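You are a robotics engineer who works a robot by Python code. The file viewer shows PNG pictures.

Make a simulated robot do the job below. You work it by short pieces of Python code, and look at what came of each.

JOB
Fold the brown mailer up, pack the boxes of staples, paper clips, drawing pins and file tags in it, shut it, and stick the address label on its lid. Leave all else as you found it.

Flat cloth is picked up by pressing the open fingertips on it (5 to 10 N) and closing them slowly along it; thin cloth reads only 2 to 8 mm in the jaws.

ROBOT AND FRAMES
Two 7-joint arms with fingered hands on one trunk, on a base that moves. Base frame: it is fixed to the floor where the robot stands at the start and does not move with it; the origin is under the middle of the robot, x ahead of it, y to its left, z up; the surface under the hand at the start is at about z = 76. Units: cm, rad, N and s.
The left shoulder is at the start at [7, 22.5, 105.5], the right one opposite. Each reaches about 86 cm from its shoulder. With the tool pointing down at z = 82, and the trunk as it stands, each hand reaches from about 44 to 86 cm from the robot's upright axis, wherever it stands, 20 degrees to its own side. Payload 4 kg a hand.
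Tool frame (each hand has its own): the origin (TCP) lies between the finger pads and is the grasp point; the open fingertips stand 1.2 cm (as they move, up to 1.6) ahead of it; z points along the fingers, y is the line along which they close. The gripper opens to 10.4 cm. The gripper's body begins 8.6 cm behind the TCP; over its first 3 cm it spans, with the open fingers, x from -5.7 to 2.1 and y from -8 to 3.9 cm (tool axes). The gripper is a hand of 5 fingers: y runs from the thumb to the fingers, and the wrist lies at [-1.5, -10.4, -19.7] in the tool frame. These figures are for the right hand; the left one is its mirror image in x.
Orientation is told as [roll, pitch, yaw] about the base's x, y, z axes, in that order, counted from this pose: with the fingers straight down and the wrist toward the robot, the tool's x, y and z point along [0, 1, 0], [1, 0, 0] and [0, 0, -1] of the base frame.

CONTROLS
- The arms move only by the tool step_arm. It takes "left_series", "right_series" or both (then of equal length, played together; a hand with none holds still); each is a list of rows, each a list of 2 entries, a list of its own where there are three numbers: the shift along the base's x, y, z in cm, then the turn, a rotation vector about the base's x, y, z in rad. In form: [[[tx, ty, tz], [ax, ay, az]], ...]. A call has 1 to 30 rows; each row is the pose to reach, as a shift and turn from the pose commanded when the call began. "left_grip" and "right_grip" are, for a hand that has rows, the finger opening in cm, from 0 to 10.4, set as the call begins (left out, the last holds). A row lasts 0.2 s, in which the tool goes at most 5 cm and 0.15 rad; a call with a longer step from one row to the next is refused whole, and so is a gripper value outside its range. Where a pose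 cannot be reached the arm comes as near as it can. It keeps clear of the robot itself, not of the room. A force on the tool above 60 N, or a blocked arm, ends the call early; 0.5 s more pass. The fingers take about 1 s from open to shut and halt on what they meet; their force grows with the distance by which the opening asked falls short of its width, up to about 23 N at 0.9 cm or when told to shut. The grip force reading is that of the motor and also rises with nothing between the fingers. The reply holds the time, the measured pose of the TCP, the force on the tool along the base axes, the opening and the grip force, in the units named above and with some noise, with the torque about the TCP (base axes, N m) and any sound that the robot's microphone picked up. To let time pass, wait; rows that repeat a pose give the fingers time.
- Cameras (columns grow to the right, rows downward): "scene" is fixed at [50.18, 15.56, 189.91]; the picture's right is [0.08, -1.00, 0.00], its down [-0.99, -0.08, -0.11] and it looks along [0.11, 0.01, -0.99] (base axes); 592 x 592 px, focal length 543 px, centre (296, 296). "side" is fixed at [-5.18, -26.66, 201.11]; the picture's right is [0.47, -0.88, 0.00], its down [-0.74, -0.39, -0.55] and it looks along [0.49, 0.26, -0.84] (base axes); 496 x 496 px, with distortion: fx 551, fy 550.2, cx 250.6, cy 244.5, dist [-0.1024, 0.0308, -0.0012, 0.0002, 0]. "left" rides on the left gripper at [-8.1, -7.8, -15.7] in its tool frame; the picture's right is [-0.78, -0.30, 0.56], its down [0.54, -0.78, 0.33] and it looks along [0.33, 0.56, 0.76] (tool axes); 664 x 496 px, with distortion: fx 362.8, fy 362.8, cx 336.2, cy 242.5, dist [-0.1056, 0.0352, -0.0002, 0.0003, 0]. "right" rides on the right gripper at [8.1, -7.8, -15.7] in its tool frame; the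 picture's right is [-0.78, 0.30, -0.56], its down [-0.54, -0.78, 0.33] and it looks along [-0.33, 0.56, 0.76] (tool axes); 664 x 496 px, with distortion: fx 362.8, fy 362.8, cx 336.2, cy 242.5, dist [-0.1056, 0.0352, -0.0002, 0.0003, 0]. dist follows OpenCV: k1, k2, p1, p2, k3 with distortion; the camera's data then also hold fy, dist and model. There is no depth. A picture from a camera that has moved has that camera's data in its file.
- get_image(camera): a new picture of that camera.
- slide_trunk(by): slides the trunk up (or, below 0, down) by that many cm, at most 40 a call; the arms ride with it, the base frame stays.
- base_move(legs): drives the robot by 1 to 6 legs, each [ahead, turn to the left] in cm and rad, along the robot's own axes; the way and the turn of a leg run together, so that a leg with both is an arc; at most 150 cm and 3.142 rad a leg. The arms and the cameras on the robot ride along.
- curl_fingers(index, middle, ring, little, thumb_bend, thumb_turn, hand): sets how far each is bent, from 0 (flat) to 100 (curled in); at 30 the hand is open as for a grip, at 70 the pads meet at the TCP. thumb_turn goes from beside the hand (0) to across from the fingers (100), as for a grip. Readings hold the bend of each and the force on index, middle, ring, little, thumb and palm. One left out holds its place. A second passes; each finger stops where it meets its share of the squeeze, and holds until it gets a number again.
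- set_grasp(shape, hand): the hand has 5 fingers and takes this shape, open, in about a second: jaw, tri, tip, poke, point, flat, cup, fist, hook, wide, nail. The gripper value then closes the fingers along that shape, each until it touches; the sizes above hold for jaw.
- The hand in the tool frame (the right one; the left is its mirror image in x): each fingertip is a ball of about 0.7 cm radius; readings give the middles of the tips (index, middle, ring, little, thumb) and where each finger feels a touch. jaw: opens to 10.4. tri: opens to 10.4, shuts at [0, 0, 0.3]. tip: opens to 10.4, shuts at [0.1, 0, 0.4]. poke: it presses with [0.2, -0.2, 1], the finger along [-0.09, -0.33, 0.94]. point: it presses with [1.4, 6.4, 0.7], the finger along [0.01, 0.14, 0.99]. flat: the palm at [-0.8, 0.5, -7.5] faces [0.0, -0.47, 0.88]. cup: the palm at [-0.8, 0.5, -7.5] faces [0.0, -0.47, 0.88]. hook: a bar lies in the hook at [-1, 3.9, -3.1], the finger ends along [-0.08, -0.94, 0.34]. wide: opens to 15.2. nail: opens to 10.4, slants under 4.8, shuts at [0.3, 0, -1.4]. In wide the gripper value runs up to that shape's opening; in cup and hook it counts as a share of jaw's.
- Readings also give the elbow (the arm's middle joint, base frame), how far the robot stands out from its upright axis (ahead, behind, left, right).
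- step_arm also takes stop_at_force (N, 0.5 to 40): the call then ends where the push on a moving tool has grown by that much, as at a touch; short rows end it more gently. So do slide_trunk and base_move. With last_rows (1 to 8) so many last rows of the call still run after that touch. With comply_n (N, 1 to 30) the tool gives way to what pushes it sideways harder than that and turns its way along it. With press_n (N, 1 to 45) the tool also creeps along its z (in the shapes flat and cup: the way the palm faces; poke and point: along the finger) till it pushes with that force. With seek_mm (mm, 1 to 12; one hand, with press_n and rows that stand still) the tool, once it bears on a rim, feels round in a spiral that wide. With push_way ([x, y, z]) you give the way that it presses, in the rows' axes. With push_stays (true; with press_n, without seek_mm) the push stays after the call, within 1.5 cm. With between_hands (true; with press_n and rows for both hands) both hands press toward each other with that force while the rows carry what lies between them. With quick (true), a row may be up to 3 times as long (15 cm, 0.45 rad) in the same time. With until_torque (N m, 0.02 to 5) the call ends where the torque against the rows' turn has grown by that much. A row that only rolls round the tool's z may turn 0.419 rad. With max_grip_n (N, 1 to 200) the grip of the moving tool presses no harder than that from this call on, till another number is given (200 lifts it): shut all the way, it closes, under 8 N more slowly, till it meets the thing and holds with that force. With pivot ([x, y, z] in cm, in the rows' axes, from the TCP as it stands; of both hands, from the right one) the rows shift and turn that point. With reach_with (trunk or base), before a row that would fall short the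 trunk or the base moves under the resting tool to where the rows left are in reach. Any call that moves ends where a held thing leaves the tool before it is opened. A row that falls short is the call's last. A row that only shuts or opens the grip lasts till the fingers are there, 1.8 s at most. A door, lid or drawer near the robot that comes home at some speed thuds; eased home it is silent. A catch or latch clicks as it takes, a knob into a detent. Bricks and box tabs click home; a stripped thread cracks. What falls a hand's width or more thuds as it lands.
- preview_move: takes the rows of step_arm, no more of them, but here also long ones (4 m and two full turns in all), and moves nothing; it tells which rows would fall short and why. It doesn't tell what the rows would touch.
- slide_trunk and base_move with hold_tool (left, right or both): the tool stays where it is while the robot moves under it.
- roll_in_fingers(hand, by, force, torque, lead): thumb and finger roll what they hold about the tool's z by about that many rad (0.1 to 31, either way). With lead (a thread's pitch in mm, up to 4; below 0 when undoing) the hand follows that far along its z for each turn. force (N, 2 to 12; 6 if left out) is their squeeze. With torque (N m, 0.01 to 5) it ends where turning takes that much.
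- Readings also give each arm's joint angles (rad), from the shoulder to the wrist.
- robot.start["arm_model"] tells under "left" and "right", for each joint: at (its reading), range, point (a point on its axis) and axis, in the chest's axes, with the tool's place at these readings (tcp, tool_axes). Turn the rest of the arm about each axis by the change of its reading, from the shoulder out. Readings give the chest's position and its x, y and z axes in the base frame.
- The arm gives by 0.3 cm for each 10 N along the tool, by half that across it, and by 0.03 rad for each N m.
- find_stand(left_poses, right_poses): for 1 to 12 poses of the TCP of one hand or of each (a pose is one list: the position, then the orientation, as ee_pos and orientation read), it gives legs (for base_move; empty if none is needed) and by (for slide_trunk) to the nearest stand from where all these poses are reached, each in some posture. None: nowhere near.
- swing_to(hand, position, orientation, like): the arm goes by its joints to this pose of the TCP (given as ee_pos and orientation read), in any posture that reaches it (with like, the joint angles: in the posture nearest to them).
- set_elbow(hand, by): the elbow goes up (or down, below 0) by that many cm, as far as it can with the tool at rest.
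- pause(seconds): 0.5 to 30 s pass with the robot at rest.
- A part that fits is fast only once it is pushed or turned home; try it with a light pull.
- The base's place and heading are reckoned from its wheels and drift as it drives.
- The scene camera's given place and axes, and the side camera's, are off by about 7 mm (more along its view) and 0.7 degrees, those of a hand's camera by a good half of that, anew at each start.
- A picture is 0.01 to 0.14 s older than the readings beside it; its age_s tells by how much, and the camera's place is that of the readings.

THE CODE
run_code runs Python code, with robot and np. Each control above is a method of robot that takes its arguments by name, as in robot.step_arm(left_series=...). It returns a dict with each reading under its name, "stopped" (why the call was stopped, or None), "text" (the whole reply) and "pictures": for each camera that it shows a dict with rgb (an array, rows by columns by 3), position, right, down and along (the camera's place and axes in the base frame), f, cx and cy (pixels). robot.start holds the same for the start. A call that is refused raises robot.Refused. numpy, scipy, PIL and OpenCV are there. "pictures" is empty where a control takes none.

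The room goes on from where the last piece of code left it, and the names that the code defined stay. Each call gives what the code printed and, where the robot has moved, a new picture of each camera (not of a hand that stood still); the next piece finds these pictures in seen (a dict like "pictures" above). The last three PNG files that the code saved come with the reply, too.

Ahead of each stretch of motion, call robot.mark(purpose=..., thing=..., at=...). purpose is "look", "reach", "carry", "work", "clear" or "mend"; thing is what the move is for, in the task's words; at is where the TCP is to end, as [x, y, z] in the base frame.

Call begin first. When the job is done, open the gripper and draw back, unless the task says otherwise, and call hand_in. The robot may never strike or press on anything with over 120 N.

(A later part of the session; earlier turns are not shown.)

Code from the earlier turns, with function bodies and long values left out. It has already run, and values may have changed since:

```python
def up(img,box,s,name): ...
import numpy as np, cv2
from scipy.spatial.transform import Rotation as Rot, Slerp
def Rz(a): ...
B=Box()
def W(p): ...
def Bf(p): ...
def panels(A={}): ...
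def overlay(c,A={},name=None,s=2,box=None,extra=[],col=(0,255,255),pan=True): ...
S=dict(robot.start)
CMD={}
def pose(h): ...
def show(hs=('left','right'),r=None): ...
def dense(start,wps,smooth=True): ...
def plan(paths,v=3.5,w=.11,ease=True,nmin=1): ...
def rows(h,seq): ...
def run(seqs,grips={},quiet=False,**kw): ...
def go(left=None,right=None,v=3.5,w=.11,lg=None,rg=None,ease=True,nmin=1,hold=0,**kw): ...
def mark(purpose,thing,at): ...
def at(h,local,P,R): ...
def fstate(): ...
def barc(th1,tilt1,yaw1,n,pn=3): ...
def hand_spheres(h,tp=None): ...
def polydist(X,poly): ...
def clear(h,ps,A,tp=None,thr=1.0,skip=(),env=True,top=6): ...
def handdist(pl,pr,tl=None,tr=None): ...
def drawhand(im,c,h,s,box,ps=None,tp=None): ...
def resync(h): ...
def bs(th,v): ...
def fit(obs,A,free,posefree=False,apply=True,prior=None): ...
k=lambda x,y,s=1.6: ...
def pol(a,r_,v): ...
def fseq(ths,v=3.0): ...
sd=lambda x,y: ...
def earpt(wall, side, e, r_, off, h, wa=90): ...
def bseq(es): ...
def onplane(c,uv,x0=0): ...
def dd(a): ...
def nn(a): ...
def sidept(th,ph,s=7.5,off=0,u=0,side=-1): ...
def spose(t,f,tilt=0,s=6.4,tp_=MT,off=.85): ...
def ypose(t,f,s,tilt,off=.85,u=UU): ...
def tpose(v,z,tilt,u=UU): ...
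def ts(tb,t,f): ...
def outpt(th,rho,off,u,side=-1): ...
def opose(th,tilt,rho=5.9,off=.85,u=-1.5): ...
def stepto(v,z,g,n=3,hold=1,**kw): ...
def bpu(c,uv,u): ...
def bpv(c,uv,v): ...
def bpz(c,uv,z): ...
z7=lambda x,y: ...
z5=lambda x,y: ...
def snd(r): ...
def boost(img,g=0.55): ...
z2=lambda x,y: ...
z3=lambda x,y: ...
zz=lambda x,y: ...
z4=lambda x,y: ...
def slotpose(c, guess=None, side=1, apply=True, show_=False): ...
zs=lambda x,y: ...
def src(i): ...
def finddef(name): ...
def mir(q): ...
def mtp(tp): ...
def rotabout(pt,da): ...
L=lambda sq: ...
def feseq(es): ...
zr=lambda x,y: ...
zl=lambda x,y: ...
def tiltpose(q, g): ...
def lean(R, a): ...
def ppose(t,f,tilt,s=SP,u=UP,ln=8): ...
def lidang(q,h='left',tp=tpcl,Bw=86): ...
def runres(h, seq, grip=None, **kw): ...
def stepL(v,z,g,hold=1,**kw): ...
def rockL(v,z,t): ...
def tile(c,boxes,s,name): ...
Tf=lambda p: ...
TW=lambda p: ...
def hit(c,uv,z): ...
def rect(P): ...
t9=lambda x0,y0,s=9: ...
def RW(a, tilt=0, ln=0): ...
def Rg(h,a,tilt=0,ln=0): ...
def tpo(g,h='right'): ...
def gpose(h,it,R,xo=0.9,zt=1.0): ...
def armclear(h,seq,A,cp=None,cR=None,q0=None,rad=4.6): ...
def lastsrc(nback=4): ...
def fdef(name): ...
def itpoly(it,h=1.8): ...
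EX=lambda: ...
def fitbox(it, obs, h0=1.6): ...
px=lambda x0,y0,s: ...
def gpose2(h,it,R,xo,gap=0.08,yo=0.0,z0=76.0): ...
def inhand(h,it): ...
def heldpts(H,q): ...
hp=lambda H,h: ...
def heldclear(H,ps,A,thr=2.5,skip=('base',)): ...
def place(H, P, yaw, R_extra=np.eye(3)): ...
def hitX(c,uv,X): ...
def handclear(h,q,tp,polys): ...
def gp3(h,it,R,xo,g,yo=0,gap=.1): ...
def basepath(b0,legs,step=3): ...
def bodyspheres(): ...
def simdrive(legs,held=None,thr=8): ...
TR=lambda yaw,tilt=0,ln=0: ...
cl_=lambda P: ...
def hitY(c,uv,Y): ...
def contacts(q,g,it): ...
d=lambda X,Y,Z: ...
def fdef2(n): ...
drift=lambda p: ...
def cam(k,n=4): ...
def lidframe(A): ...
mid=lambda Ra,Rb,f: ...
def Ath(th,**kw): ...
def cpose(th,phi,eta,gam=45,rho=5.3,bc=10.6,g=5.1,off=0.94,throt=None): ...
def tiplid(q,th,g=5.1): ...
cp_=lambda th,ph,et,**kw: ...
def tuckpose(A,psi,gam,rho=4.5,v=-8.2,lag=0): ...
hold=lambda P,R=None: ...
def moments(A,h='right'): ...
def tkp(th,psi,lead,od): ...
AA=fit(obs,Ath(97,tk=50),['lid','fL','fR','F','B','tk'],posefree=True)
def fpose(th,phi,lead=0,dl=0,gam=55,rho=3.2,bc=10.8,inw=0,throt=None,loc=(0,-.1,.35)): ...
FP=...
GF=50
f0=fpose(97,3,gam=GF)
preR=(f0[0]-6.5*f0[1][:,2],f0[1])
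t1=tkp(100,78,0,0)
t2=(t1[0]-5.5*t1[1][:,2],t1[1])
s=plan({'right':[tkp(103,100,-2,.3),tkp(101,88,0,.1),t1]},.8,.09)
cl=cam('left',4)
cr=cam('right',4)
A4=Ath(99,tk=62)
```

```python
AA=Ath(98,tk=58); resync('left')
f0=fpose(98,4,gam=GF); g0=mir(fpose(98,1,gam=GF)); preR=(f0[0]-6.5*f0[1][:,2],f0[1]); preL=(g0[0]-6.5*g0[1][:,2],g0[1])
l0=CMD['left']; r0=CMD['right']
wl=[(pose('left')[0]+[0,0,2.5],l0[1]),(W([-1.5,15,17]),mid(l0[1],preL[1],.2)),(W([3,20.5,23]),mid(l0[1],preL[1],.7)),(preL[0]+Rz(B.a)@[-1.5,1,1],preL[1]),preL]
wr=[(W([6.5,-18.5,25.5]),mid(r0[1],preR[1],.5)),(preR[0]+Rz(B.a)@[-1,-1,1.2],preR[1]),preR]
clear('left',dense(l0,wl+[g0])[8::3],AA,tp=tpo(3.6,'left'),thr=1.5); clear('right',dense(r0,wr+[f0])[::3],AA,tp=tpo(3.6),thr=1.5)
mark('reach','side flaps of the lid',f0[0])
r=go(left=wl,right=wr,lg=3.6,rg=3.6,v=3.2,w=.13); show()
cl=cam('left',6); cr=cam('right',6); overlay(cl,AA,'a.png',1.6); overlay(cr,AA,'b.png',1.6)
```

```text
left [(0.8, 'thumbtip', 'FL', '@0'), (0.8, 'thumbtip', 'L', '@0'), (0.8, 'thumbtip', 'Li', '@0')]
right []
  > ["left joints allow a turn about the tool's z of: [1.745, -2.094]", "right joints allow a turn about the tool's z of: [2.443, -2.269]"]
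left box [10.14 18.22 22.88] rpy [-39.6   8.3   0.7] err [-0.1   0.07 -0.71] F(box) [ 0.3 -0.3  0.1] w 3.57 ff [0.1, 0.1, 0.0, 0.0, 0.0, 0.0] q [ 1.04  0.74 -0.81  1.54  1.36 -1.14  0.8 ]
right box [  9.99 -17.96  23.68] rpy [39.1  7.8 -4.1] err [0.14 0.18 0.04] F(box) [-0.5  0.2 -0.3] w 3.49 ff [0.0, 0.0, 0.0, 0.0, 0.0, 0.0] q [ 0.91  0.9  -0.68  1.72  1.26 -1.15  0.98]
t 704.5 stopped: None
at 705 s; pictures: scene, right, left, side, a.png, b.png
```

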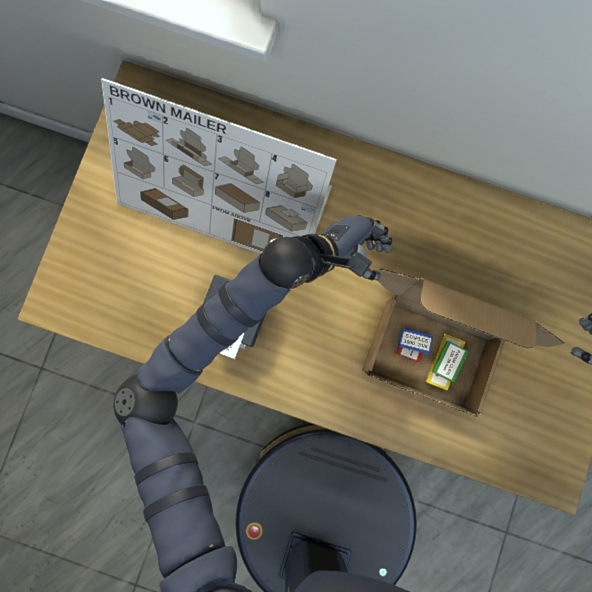

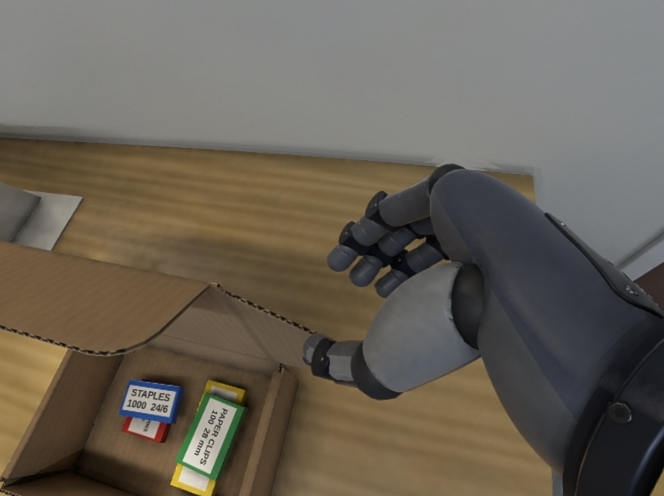

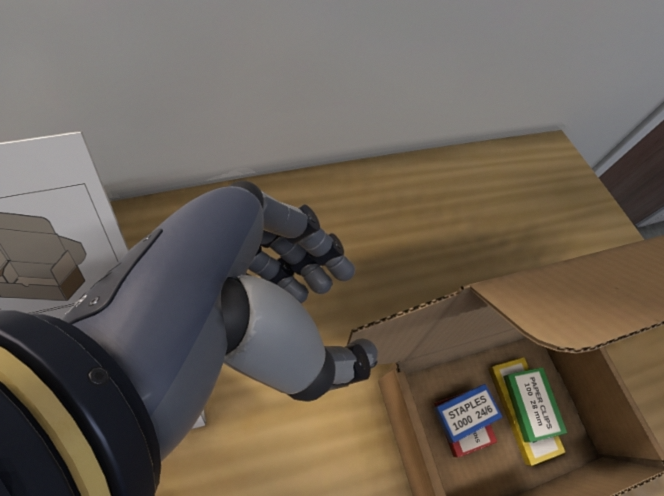

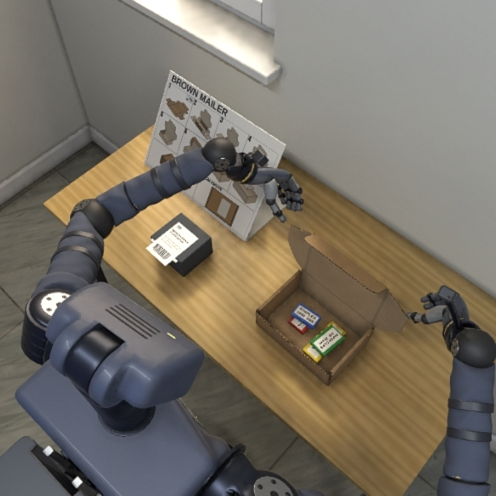

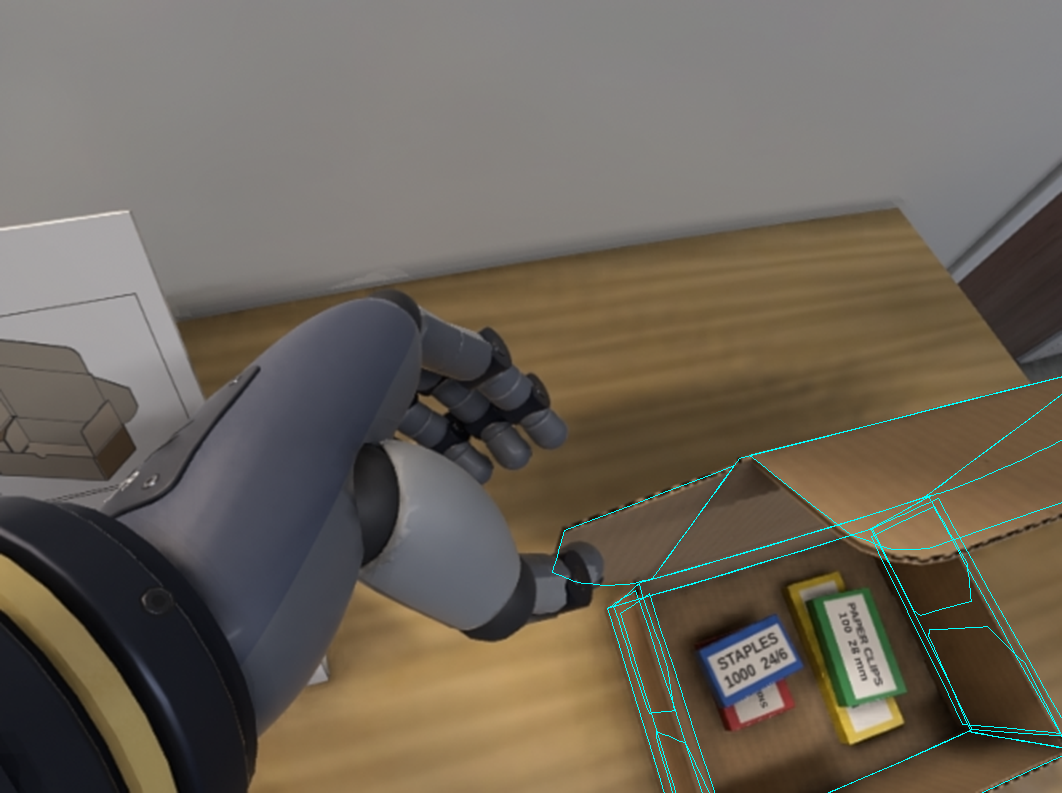

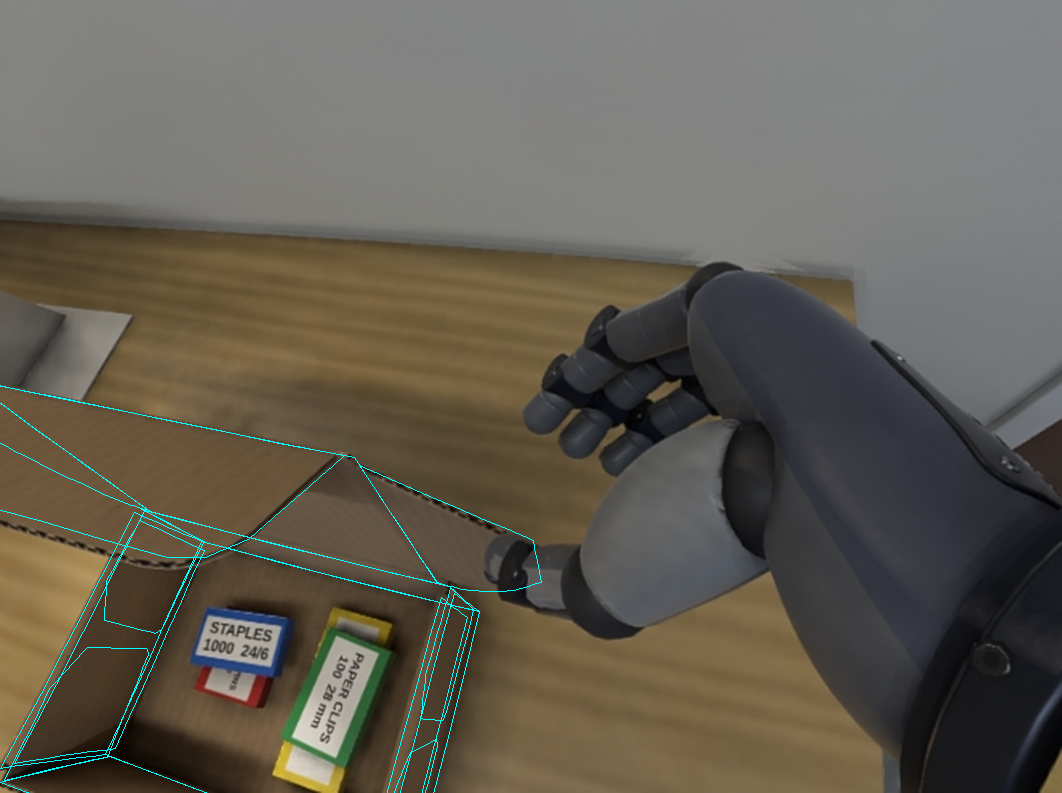

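```python
for h in('left','right'): CMD[h]=pose(h)
AA['tk']=61
r=go(left=[g0],right=[f0],v=2.0); show()
r=run({'left':[g0]*6,'right':[f0]*6},{'left':0,'right':0},max_grip_n=20); show(); print(S['left_fingertips'],S['right_fingertips'])
def flapc(h,A):
    # thumb and index contact in the lid's frame: a, b, |v|
    o,eb,ea=lidframe(A); p,R=pose(h); t=S[h+'_touch']; pts=[np.array(t[i]) for i in(0,4) if t[i] is not None]
    X=Bf(p+R@np.mean(pts,0))-o; return np.round([X@ea,X@eb,abs(X[1])],2), np.round(np.mean(pts,0),2)
print(flapc('left',AA),flapc('right',AA))
cl=cam('left',4); cr=cam('right',4); overlay(cl,AA,'a.png',1.6); overlay(cr,AA,'b.png',1.6)
```

```text
> ["left joints allow a turn about the tool's z of: [1.92, -2.094]", "right joints allow a turn about the tool's z of: [2.618, -2.443]"]
left box [ 9.66 14.05 18.73] rpy [-39.6   8.3   1.2] err [0.04 0.07 0.08] F(box) [ 0.   0.6 -0.3] w 3.57 ff [0.1, 0.1, 0.0, 0.1, 0.0, 0.0] q [ 0.97  0.68 -0.86  1.59  1.23 -1.06  0.9 ]
right box [  9.12 -13.84  18.55] rpy [39.8  8.1 -4.1] err [-0.32  0.14 -0.12] F(box) [-0.3  0.  -0.2] w 3.49 ff [0.0, 0.0, 0.1, 0.0, 0.1, 0.0] q [ 0.82  0.83 -0.73  1.76  1.13 -1.06  1.06]
t 705.8 stopped: None
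  > ['left_mean force: [0.04, 0.1, 0.01]', 'left_touch: [[-0.69, 0.11, 0.49], [1.03, 0.03, 0.36], [2.63, 0.06, -0.02], -, [-0.08, -0.27, 0.33]]', 'right_mean force: [0.01, -0.08, 0.06]', 'right_touch: [[0.58, 0.25, 0.39], [-1.03, 0.01, 0.4], [-2.8, -0.2, -0.02], -, [-0.04, -0.09, 0.27]]', "left joints allow a turn about the tool's z of: [1.92, -2.094]", "right joints allow a turn about the tool's z of: [2.618, -2.443]"]
left box [ 9.57 14.   18.75] rpy [-39.9   8.1   1.2] err [-0.05  0.02  0.1 ] F(box) [ 0.1 -0.6  0.2] w 0.02 ff [13.0, 3.2, 2.9, 0.0, 18.7, 0.0] q [ 0.97  0.68 -0.86  1.59  1.24 -1.06  0.9 ]
right box [  9.08 -13.85  18.5 ] rpy [39.8  8.  -4. ] err [-0.36  0.12 -0.17] F(box) [-0.6  1.3 -0.2] w 0.02 ff [9.8, 3.8, 3.6, 0.1, 17.2, 0.1] q [ 0.82  0.84 -0.73  1.76  1.13 -1.06  1.06]
t 709.5 stopped: None
[[-0.65, 0.51, 0.52], [1.09, 0.66, 0.25], [2.64, 0.48, 0.05], [4.16, 0.08, -1.2], [0.01, -0.7, 0.35]] [[0.59, 0.72, 0.36], [-1.03, 0.59, 0.27], [-2.81, 0.27, 0.0], [-4.28, 0.39, -1.18], [0.04, -0.63, 0.31]]
(array([ 0.09, 11.1 , 13.44]), array([-0.38, -0.08,  0.41])) (array([ 0.37, 10.77, 13.44]), array([0.27, 0.08, 0.33]))
at 709 s; pictures: scene, right, left, side, a.png, b.png
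```

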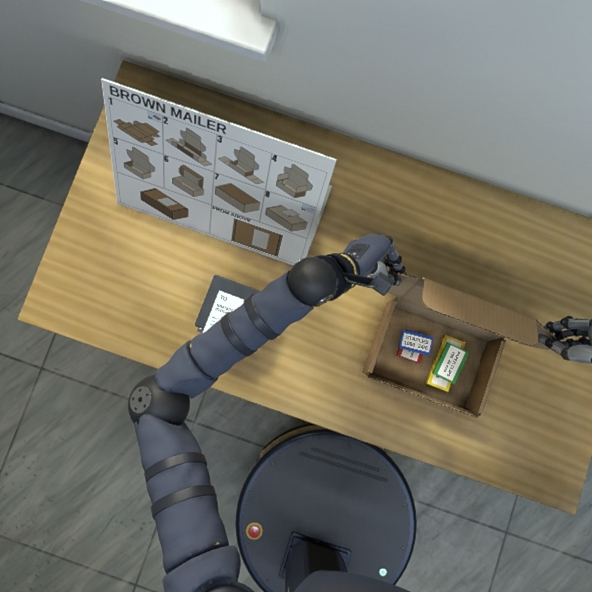

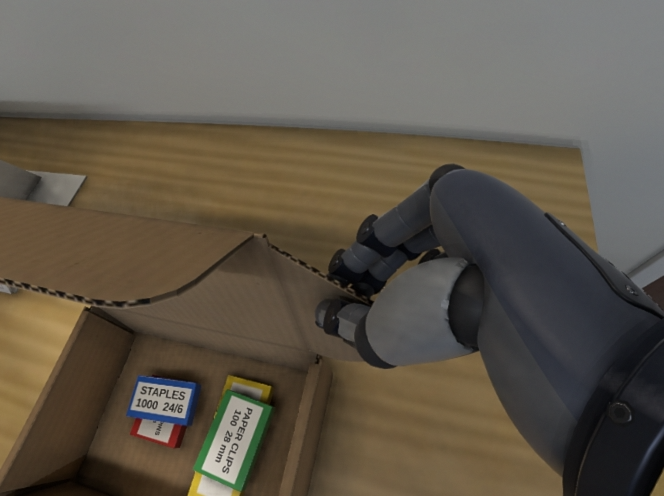

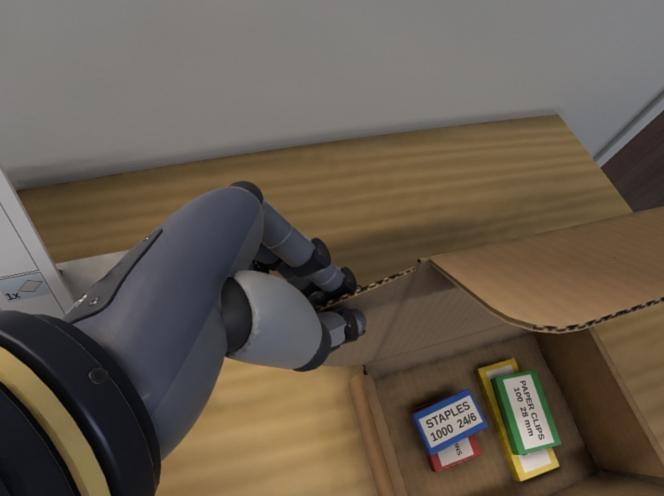

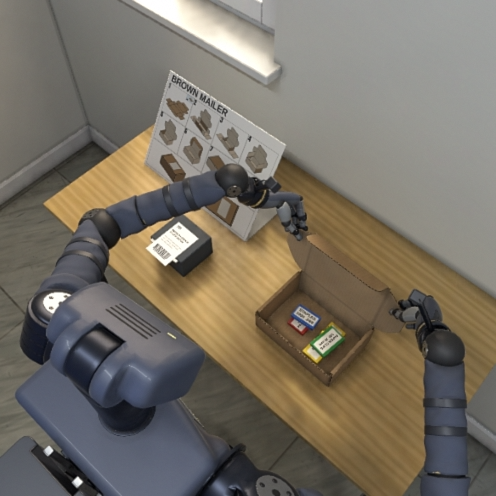

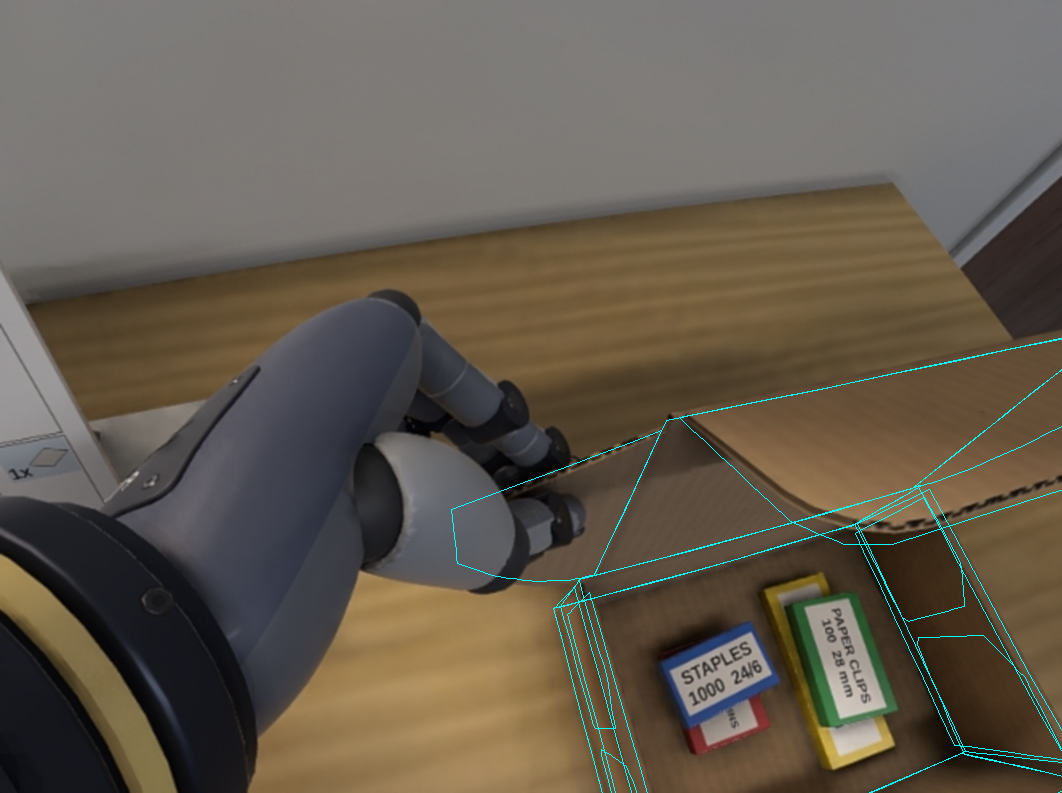

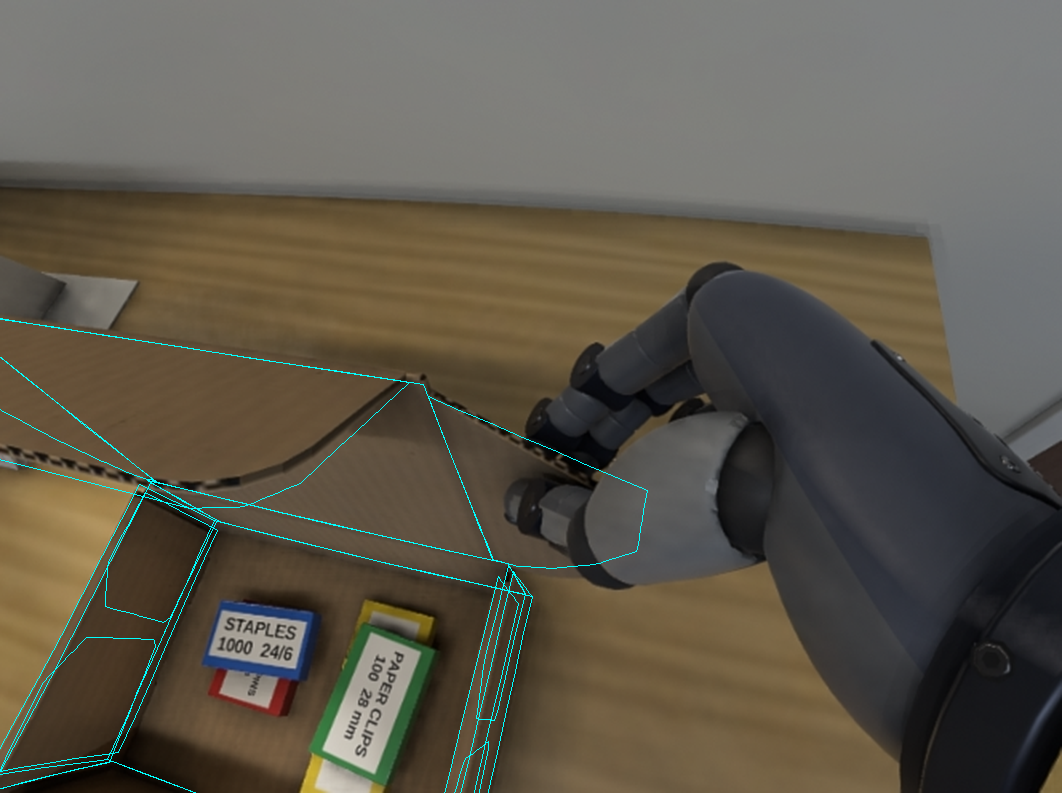

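```python
def run2(sq_l,sq_r,grips={},**kw):
    for tr_ in range(4):
        r=run({'left':sq_l,'right':sq_r},grips if tr_==0 else {},quiet=True,**kw)
        if not(r['stopped'] and 'left the tool' in r['stopped']): return r
        print('resume:',r['stopped'][:60]); p,R=pose('right')
        d=[np.linalg.norm(q[0]-p)+10*np.linalg.norm(Rot.from_matrix(q[1]@R.T).as_rotvec()) for q in sq_r]; i=min(int(np.argmin(d))+1,len(sq_r)-1); sq_l,sq_r=sq_l[i:],sq_r[i:]
    return r
def fseq(keys,step=4.5):
    out=[]
    for a_,b_ in zip(keys[:-1],keys[1:]):
        a_,b_=np.array(a_,float),np.array(b_,float); qa,qb=fpose(*a_[:4],gam=GF),fpose(*b_[:4],gam=GF)
        n=int(np.degrees(np.linalg.norm(Rot.from_matrix(qb[1]@qa[1].T).as_rotvec()))/step)+1
        for t in np.arange(1,n+1)/n: x=a_+(b_-a_)*t; out.append(fpose(*x[:4],gam=GF,inw=x[4],loc=(0,-.05,.35)))
    return out
K1=[(98,3,0,0,0),(97.5,15,7,0,.05),(96,30,9,1,.15),(94,48,7,6,.2)]
sq=fseq(K1); sq+=[sq[-1]]*2; print(len(sq))
mark('work','side flaps of the lid: fold them in',fpose(46,97,0,27,gam=GF)[0])
r=run2(L(sq),sq); show(); print(S['left_touch'],S['right_touch'],S['left_wrist_torque'],S['right_wrist_torque'])
A4=Ath(94,fL=48,fR=48,tk=60)
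cl=cam('left',4); cr=cam('right',4); cs=cam('scene',4); overlay(cl,A4,'a.png',1.6); overlay(cr,A4,'b.png',1.6); overlay(cs,A4,'c.png',4,(330,250,592,440))
```

```text
14
left box [ 6.41 12.69 19.04] rpy [-36.8   7.   51.5] err [ 0.11 -0.    0.14] F(box) [ 0.7 -0.2 -1.2] w 0.02 ff [10.8, 2.7, 6.3, 0.0, 19.4, 0.1] q [ 0.92  0.55 -0.96  2.    0.39 -1.66  2.08]
right box [  5.97 -12.65  18.92] rpy [ 37.3   7.  -51.5] err [-0.34  0.04  0.02] F(box) [ 0.6 -0.9 -1.6] w 0.01 ff [8.3, 4.2, 6.0, 0.1, 17.9, 0.0] q [ 0.79  0.64 -0.83  2.11  0.34 -1.73  2.1 ]
t 712.8 stopped: None
[[-0.56, -0.13, 0.43], [1.13, -0.04, 0.34], [2.91, 0.12, -0.02], None, [-0.04, -0.32, 0.22]] [[0.66, 0.14, 0.38], [-1.13, 0.08, 0.38], [-2.71, 0.04, 0.04], None, [0.02, -0.21, 0.24]] [0.09, -0.01, -0.11] [-0.17, 0.0, 0.11]
at 713 s; pictures: scene, right, left, side, a.png, b.png, c.png
```

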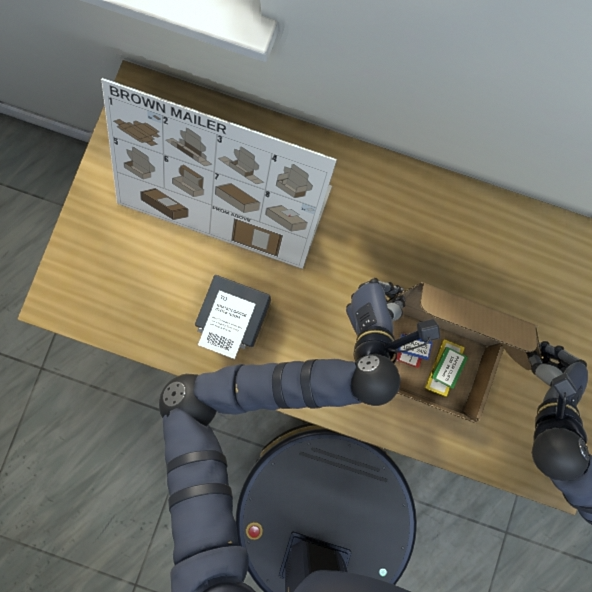

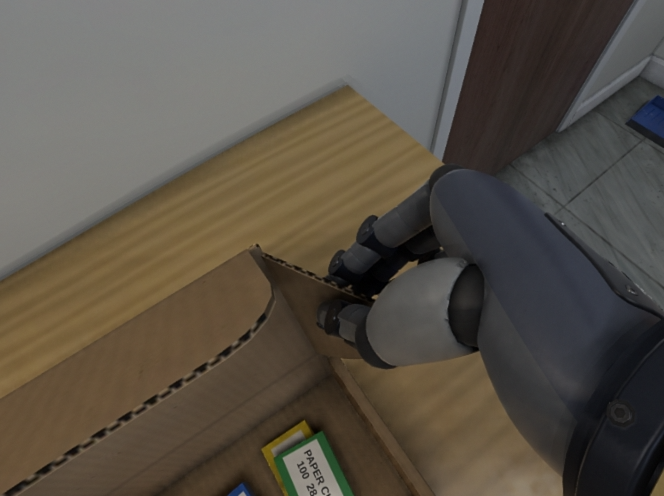

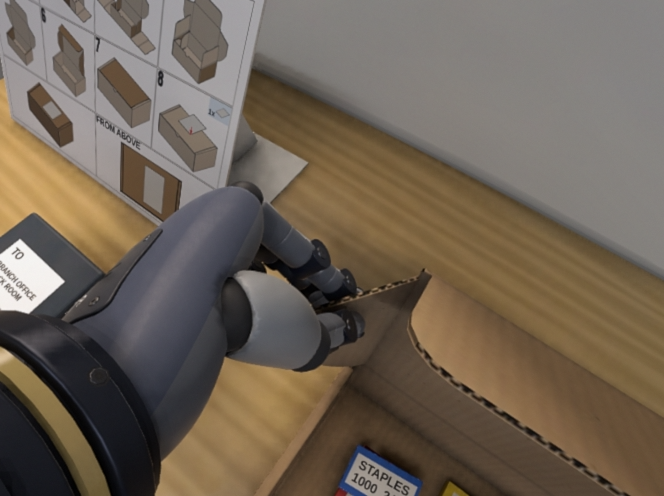

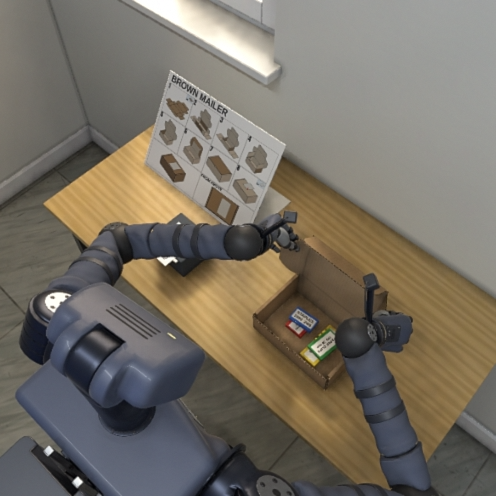

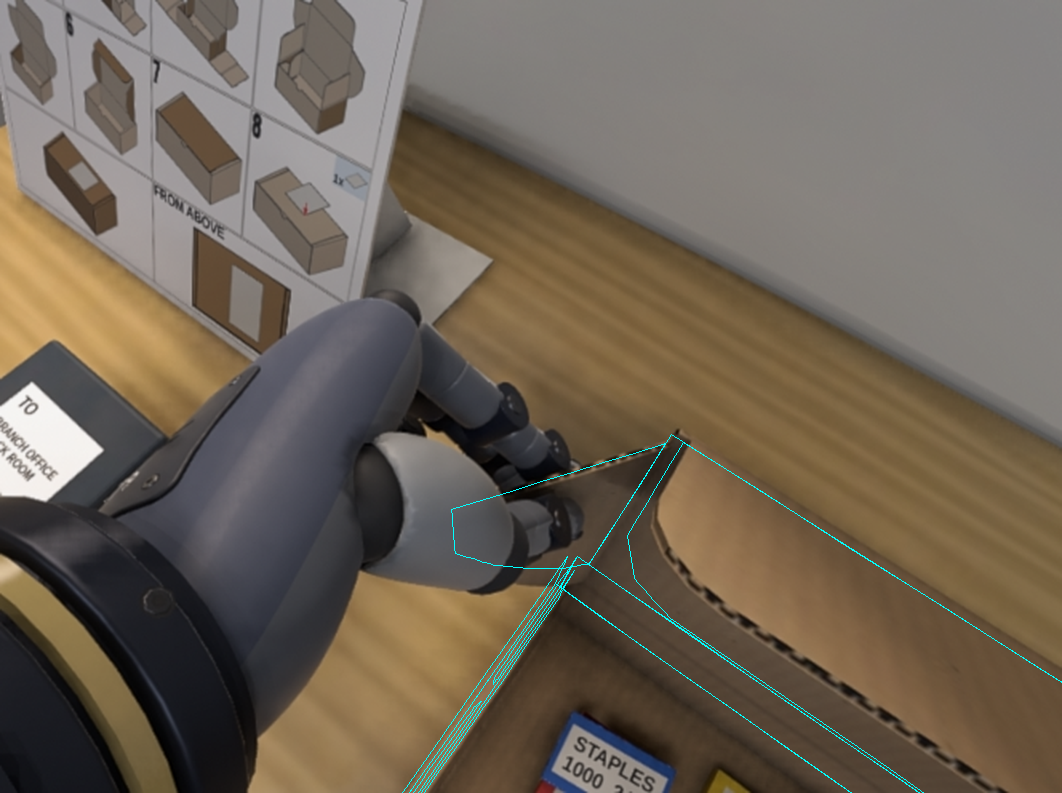

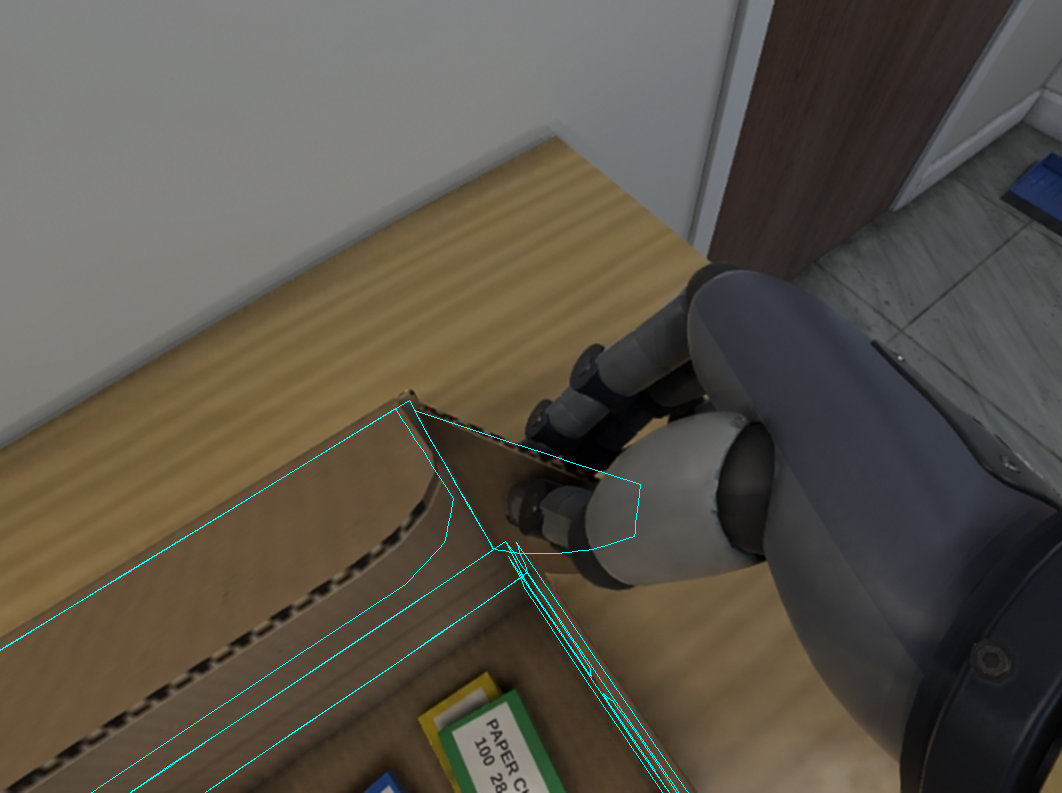

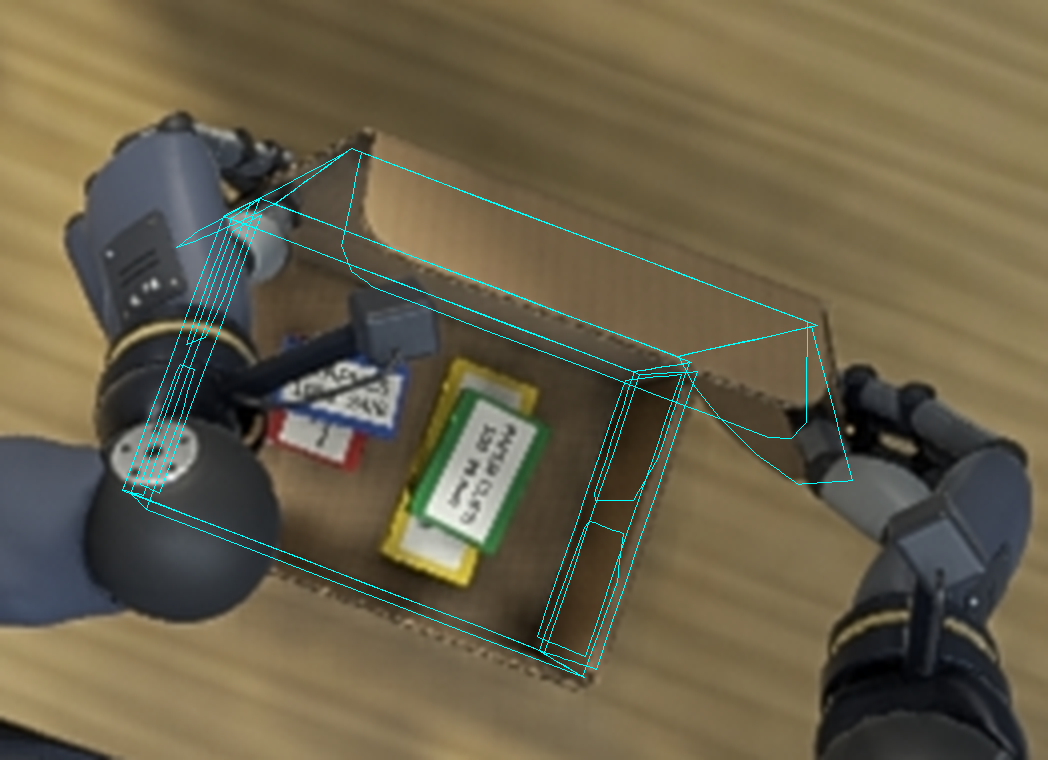

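```python
sc=px(330,250,4)
up(boost(cl['rgb'],.65),(250,250,664,496),2.6,'a.png'); up(boost(cr['rgb'],.65),(0,230,460,496),2.4,'b.png')
cd=cam('side',6); overlay(cd,A4,'c.png',5,(230,220,420,400))
```

```text
at 713 s; pictures: a.png, b.png, c.png
```

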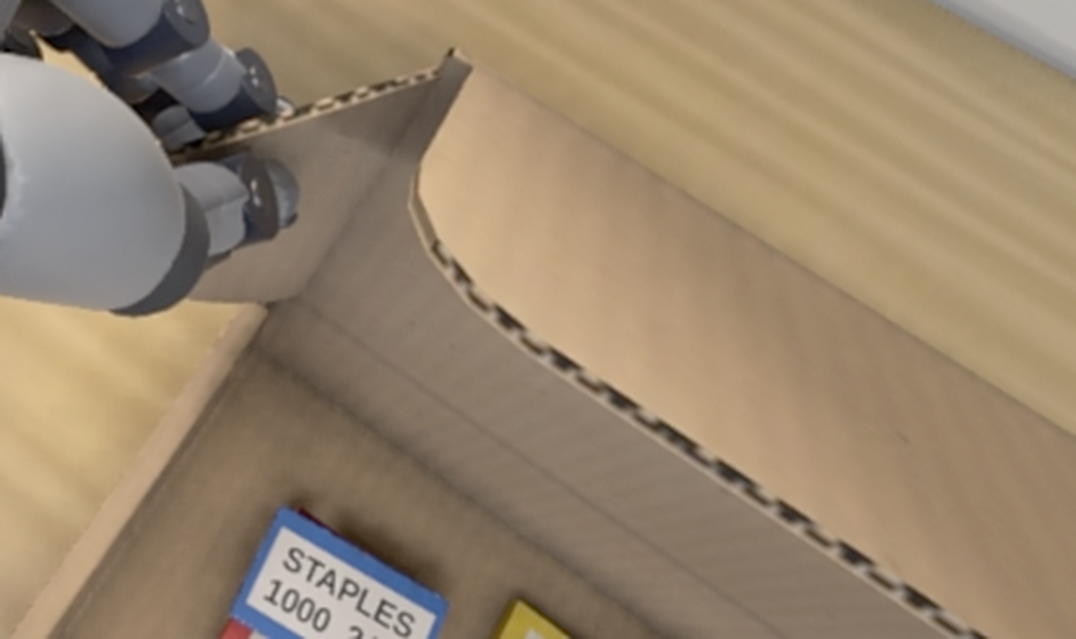

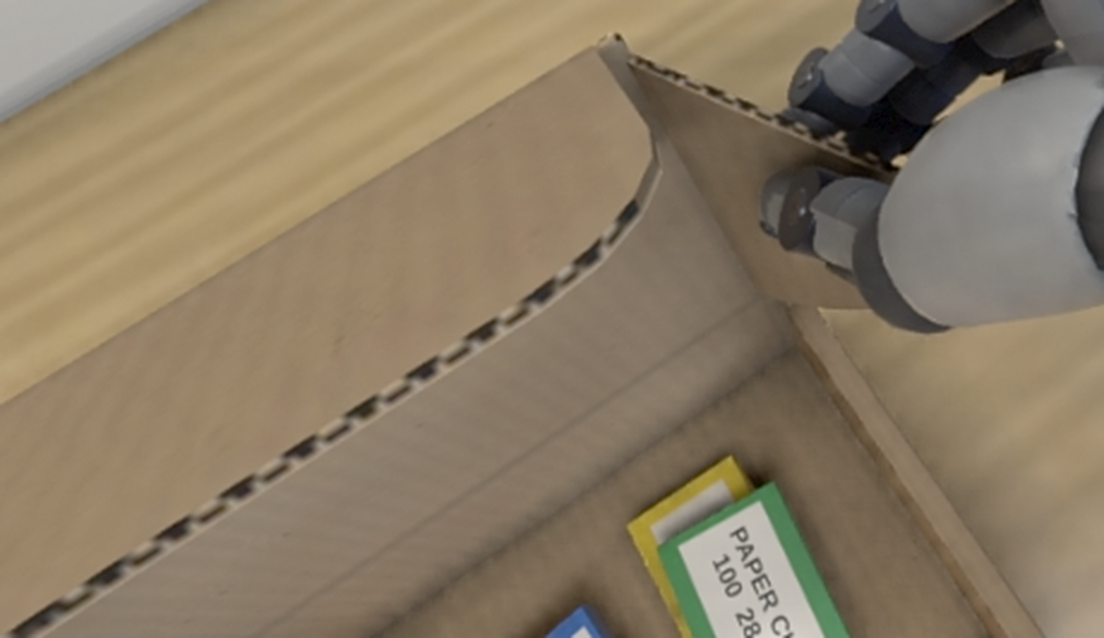

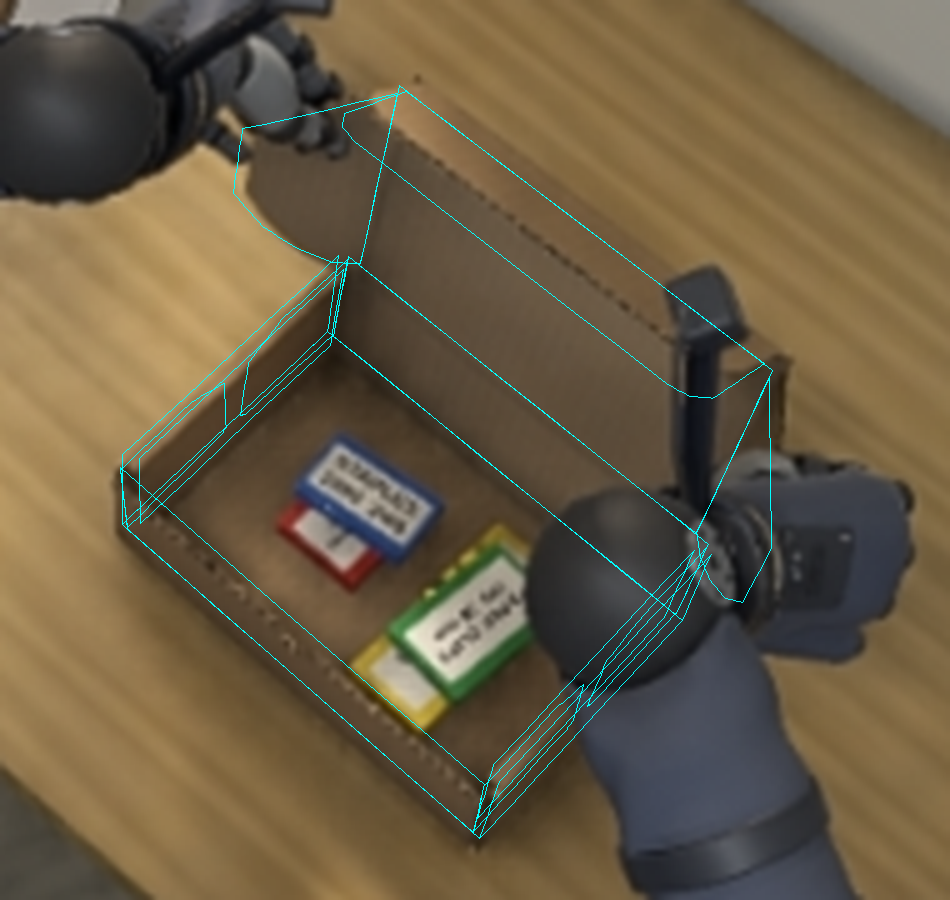

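```python
a=px(250,250,2.6); b=px(0,230,2.4)
obs=[(cl,a(452,52),'lid',2),(cl,a(298,298),'lid',1),(cl,a(450,408),'lid',(0,1)),(cl,a(250,345),'Li',2),(cl,a(300,115),'fL',(5,6)),(cl,a(640,410),'tk',(3,4)),(cl,a(100,490),'L',(2,3)),
     (cr,b(615,38),'lid',3),(cr,b(766,298),'lid',0),(cr,b(440,513),'lid',(0,1)),(cr,b(800,345),'Ri',2),(cr,b(770,120),'fR',(5,6)),(cr,b(260,480),'tk',(3,4)),(cr,b(920,470),'R',(2,3))]
Bo0,Ba0=B.o.copy(),B.a
A5=fit(obs,Ath(98,fL=50,fR=50,tk=55),['lid','fL','fR','B','tk'],posefree=True); print('theta',180-A5['B']-A5['lid'])
o,eb,ea=lidframe(A5)
for h in('left','right'):
    p,R=pose(h); X=Bf(p+R@[0,-.05,.35])-o; print(h,'a b v',np.round([X@ea,X@eb,X[1]],2),'rho',round(np.hypot(X@ea,abs(X[1])-10.55),2),'phi',round(np.degrees(np.arctan2(X@ea,abs(X[1])-10.55)),1))
```

```text
{'lid': -8.2, 'fL': 50.2, 'fR': 55.1, 'B': 88.8, 'tk': 60.2} pose [-0.93 -0.11 -0.3 ] res(mm) [ 0.5 -0.2 -1.5 -0.5  0.  -0.3 -1.4  0.   0.3  3.1  0.4  0.3 -1.1 -0.1
  0.3  0.8  0.2 -0.  -0.3  0.5]
theta 99.47599316648403
left a b v [ 2.29 10.84 12.64] rho 3.11 phi 47.6
right a b v [  2.59  10.67 -12.3 ] rho 3.13 phi 55.9
at 713 s; pictures: none, as the robot has not moved
```

```python
AA=dict(A5,B=89.3)
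def fq(th,phi,lead,dl,inw,dn,tw=5.5):
    q=fpose(th,phi,lead,dl,gam=GF,rho=3.12,bc=10.75,inw=inw,throt=th-tw,loc=(0,-.05,.35)); return (q[0]-[0,0,dn],q[1])
def fseq(keys,step=4.5):
    out=[]
    for a_,b_ in zip(keys[:-1],keys[1:]):
        a_,b_=np.array(a_,float),np.array(b_,float); qa,qb=fq(*a_),fq(*b_)
        n=int(np.degrees(np.linalg.norm(Rot.from_matrix(qb[1]@qa[1].T).as_rotvec()))/step)+1
        for t in np.arange(1,n+1)/n: out.append(fq(*(a_+(b_-a_)*t)))
    return out
K2=[(99.5,52,3,6,.05,0),(94,66,3,13,.05,.3),(87,82,1,21,0,.35),(80,97,0,27,0,.4)]
print(np.round(Bf(fq(*K2[0])[0]),2),np.round(Bf(CMD['right'][0]),2),np.round(Bf(CMD['left'][0]),2))
sq=fseq(K2); sq+=[sq[-1]]*2; print(len(sq))
r=run2(L(sq),sq); show(); print(S['left_touch'],S['right_touch'],S['left_wrist_torque'],S['right_wrist_torque'])
A4=Ath(80,fL=97,fR=97,tk=60)
cl=cam('left',4); cr=cam('right',4); cs=cam('scene',4); overlay(cl,A4,'a.png',1.6); overlay(cr,A4,'b.png',1.6); overlay(cs,A4,'c.png',4,(330,250,592,440))
```

```text
[  7.03 -12.62  18.98] [  7.3  -12.54  18.9 ] [ 7.17 12.84 18.9 ]
11
left box [ 2.45 10.69 17.91] rpy [-58.7  15.9  74.4] err [-0.16  0.34  0.4 ] F(box) [-1.7  6.2  3.1] w 0.02 ff [15.8, 6.4, 7.9, 0.2, 24.7, 0.0] q [ 0.63  0.38 -0.99  2.16 -0.19 -1.85  2.63]
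right box [  2.36 -10.59  17.54] rpy [ 58.8  15.7 -74.8] err [-0.26 -0.24  0.03] F(box) [-0.1 -6.8  0. ] w 0.14 ff [11.2, 11.6, 8.0, 0.0, 23.2, 0.0] q [ 0.52  0.43 -0.9   2.23 -0.27 -1.92  2.62]
t 715.0 stopped: None
[[-0.38, 0.0, 0.61], [1.41, 0.41, 0.97], [3.03, 0.33, 0.39], None, [-0.01, -0.59, -0.55]] [[0.49, 0.21, 0.56], [-1.52, 0.58, 0.97], [-3.0, 0.45, 0.54], None, [-0.01, -0.95, -1.77]] [0.43, -0.07, 0.22] [-0.63, 0.25, -0.3]
at 715 s; pictures: scene, right, left, side, a.png, b.png, c.png
```

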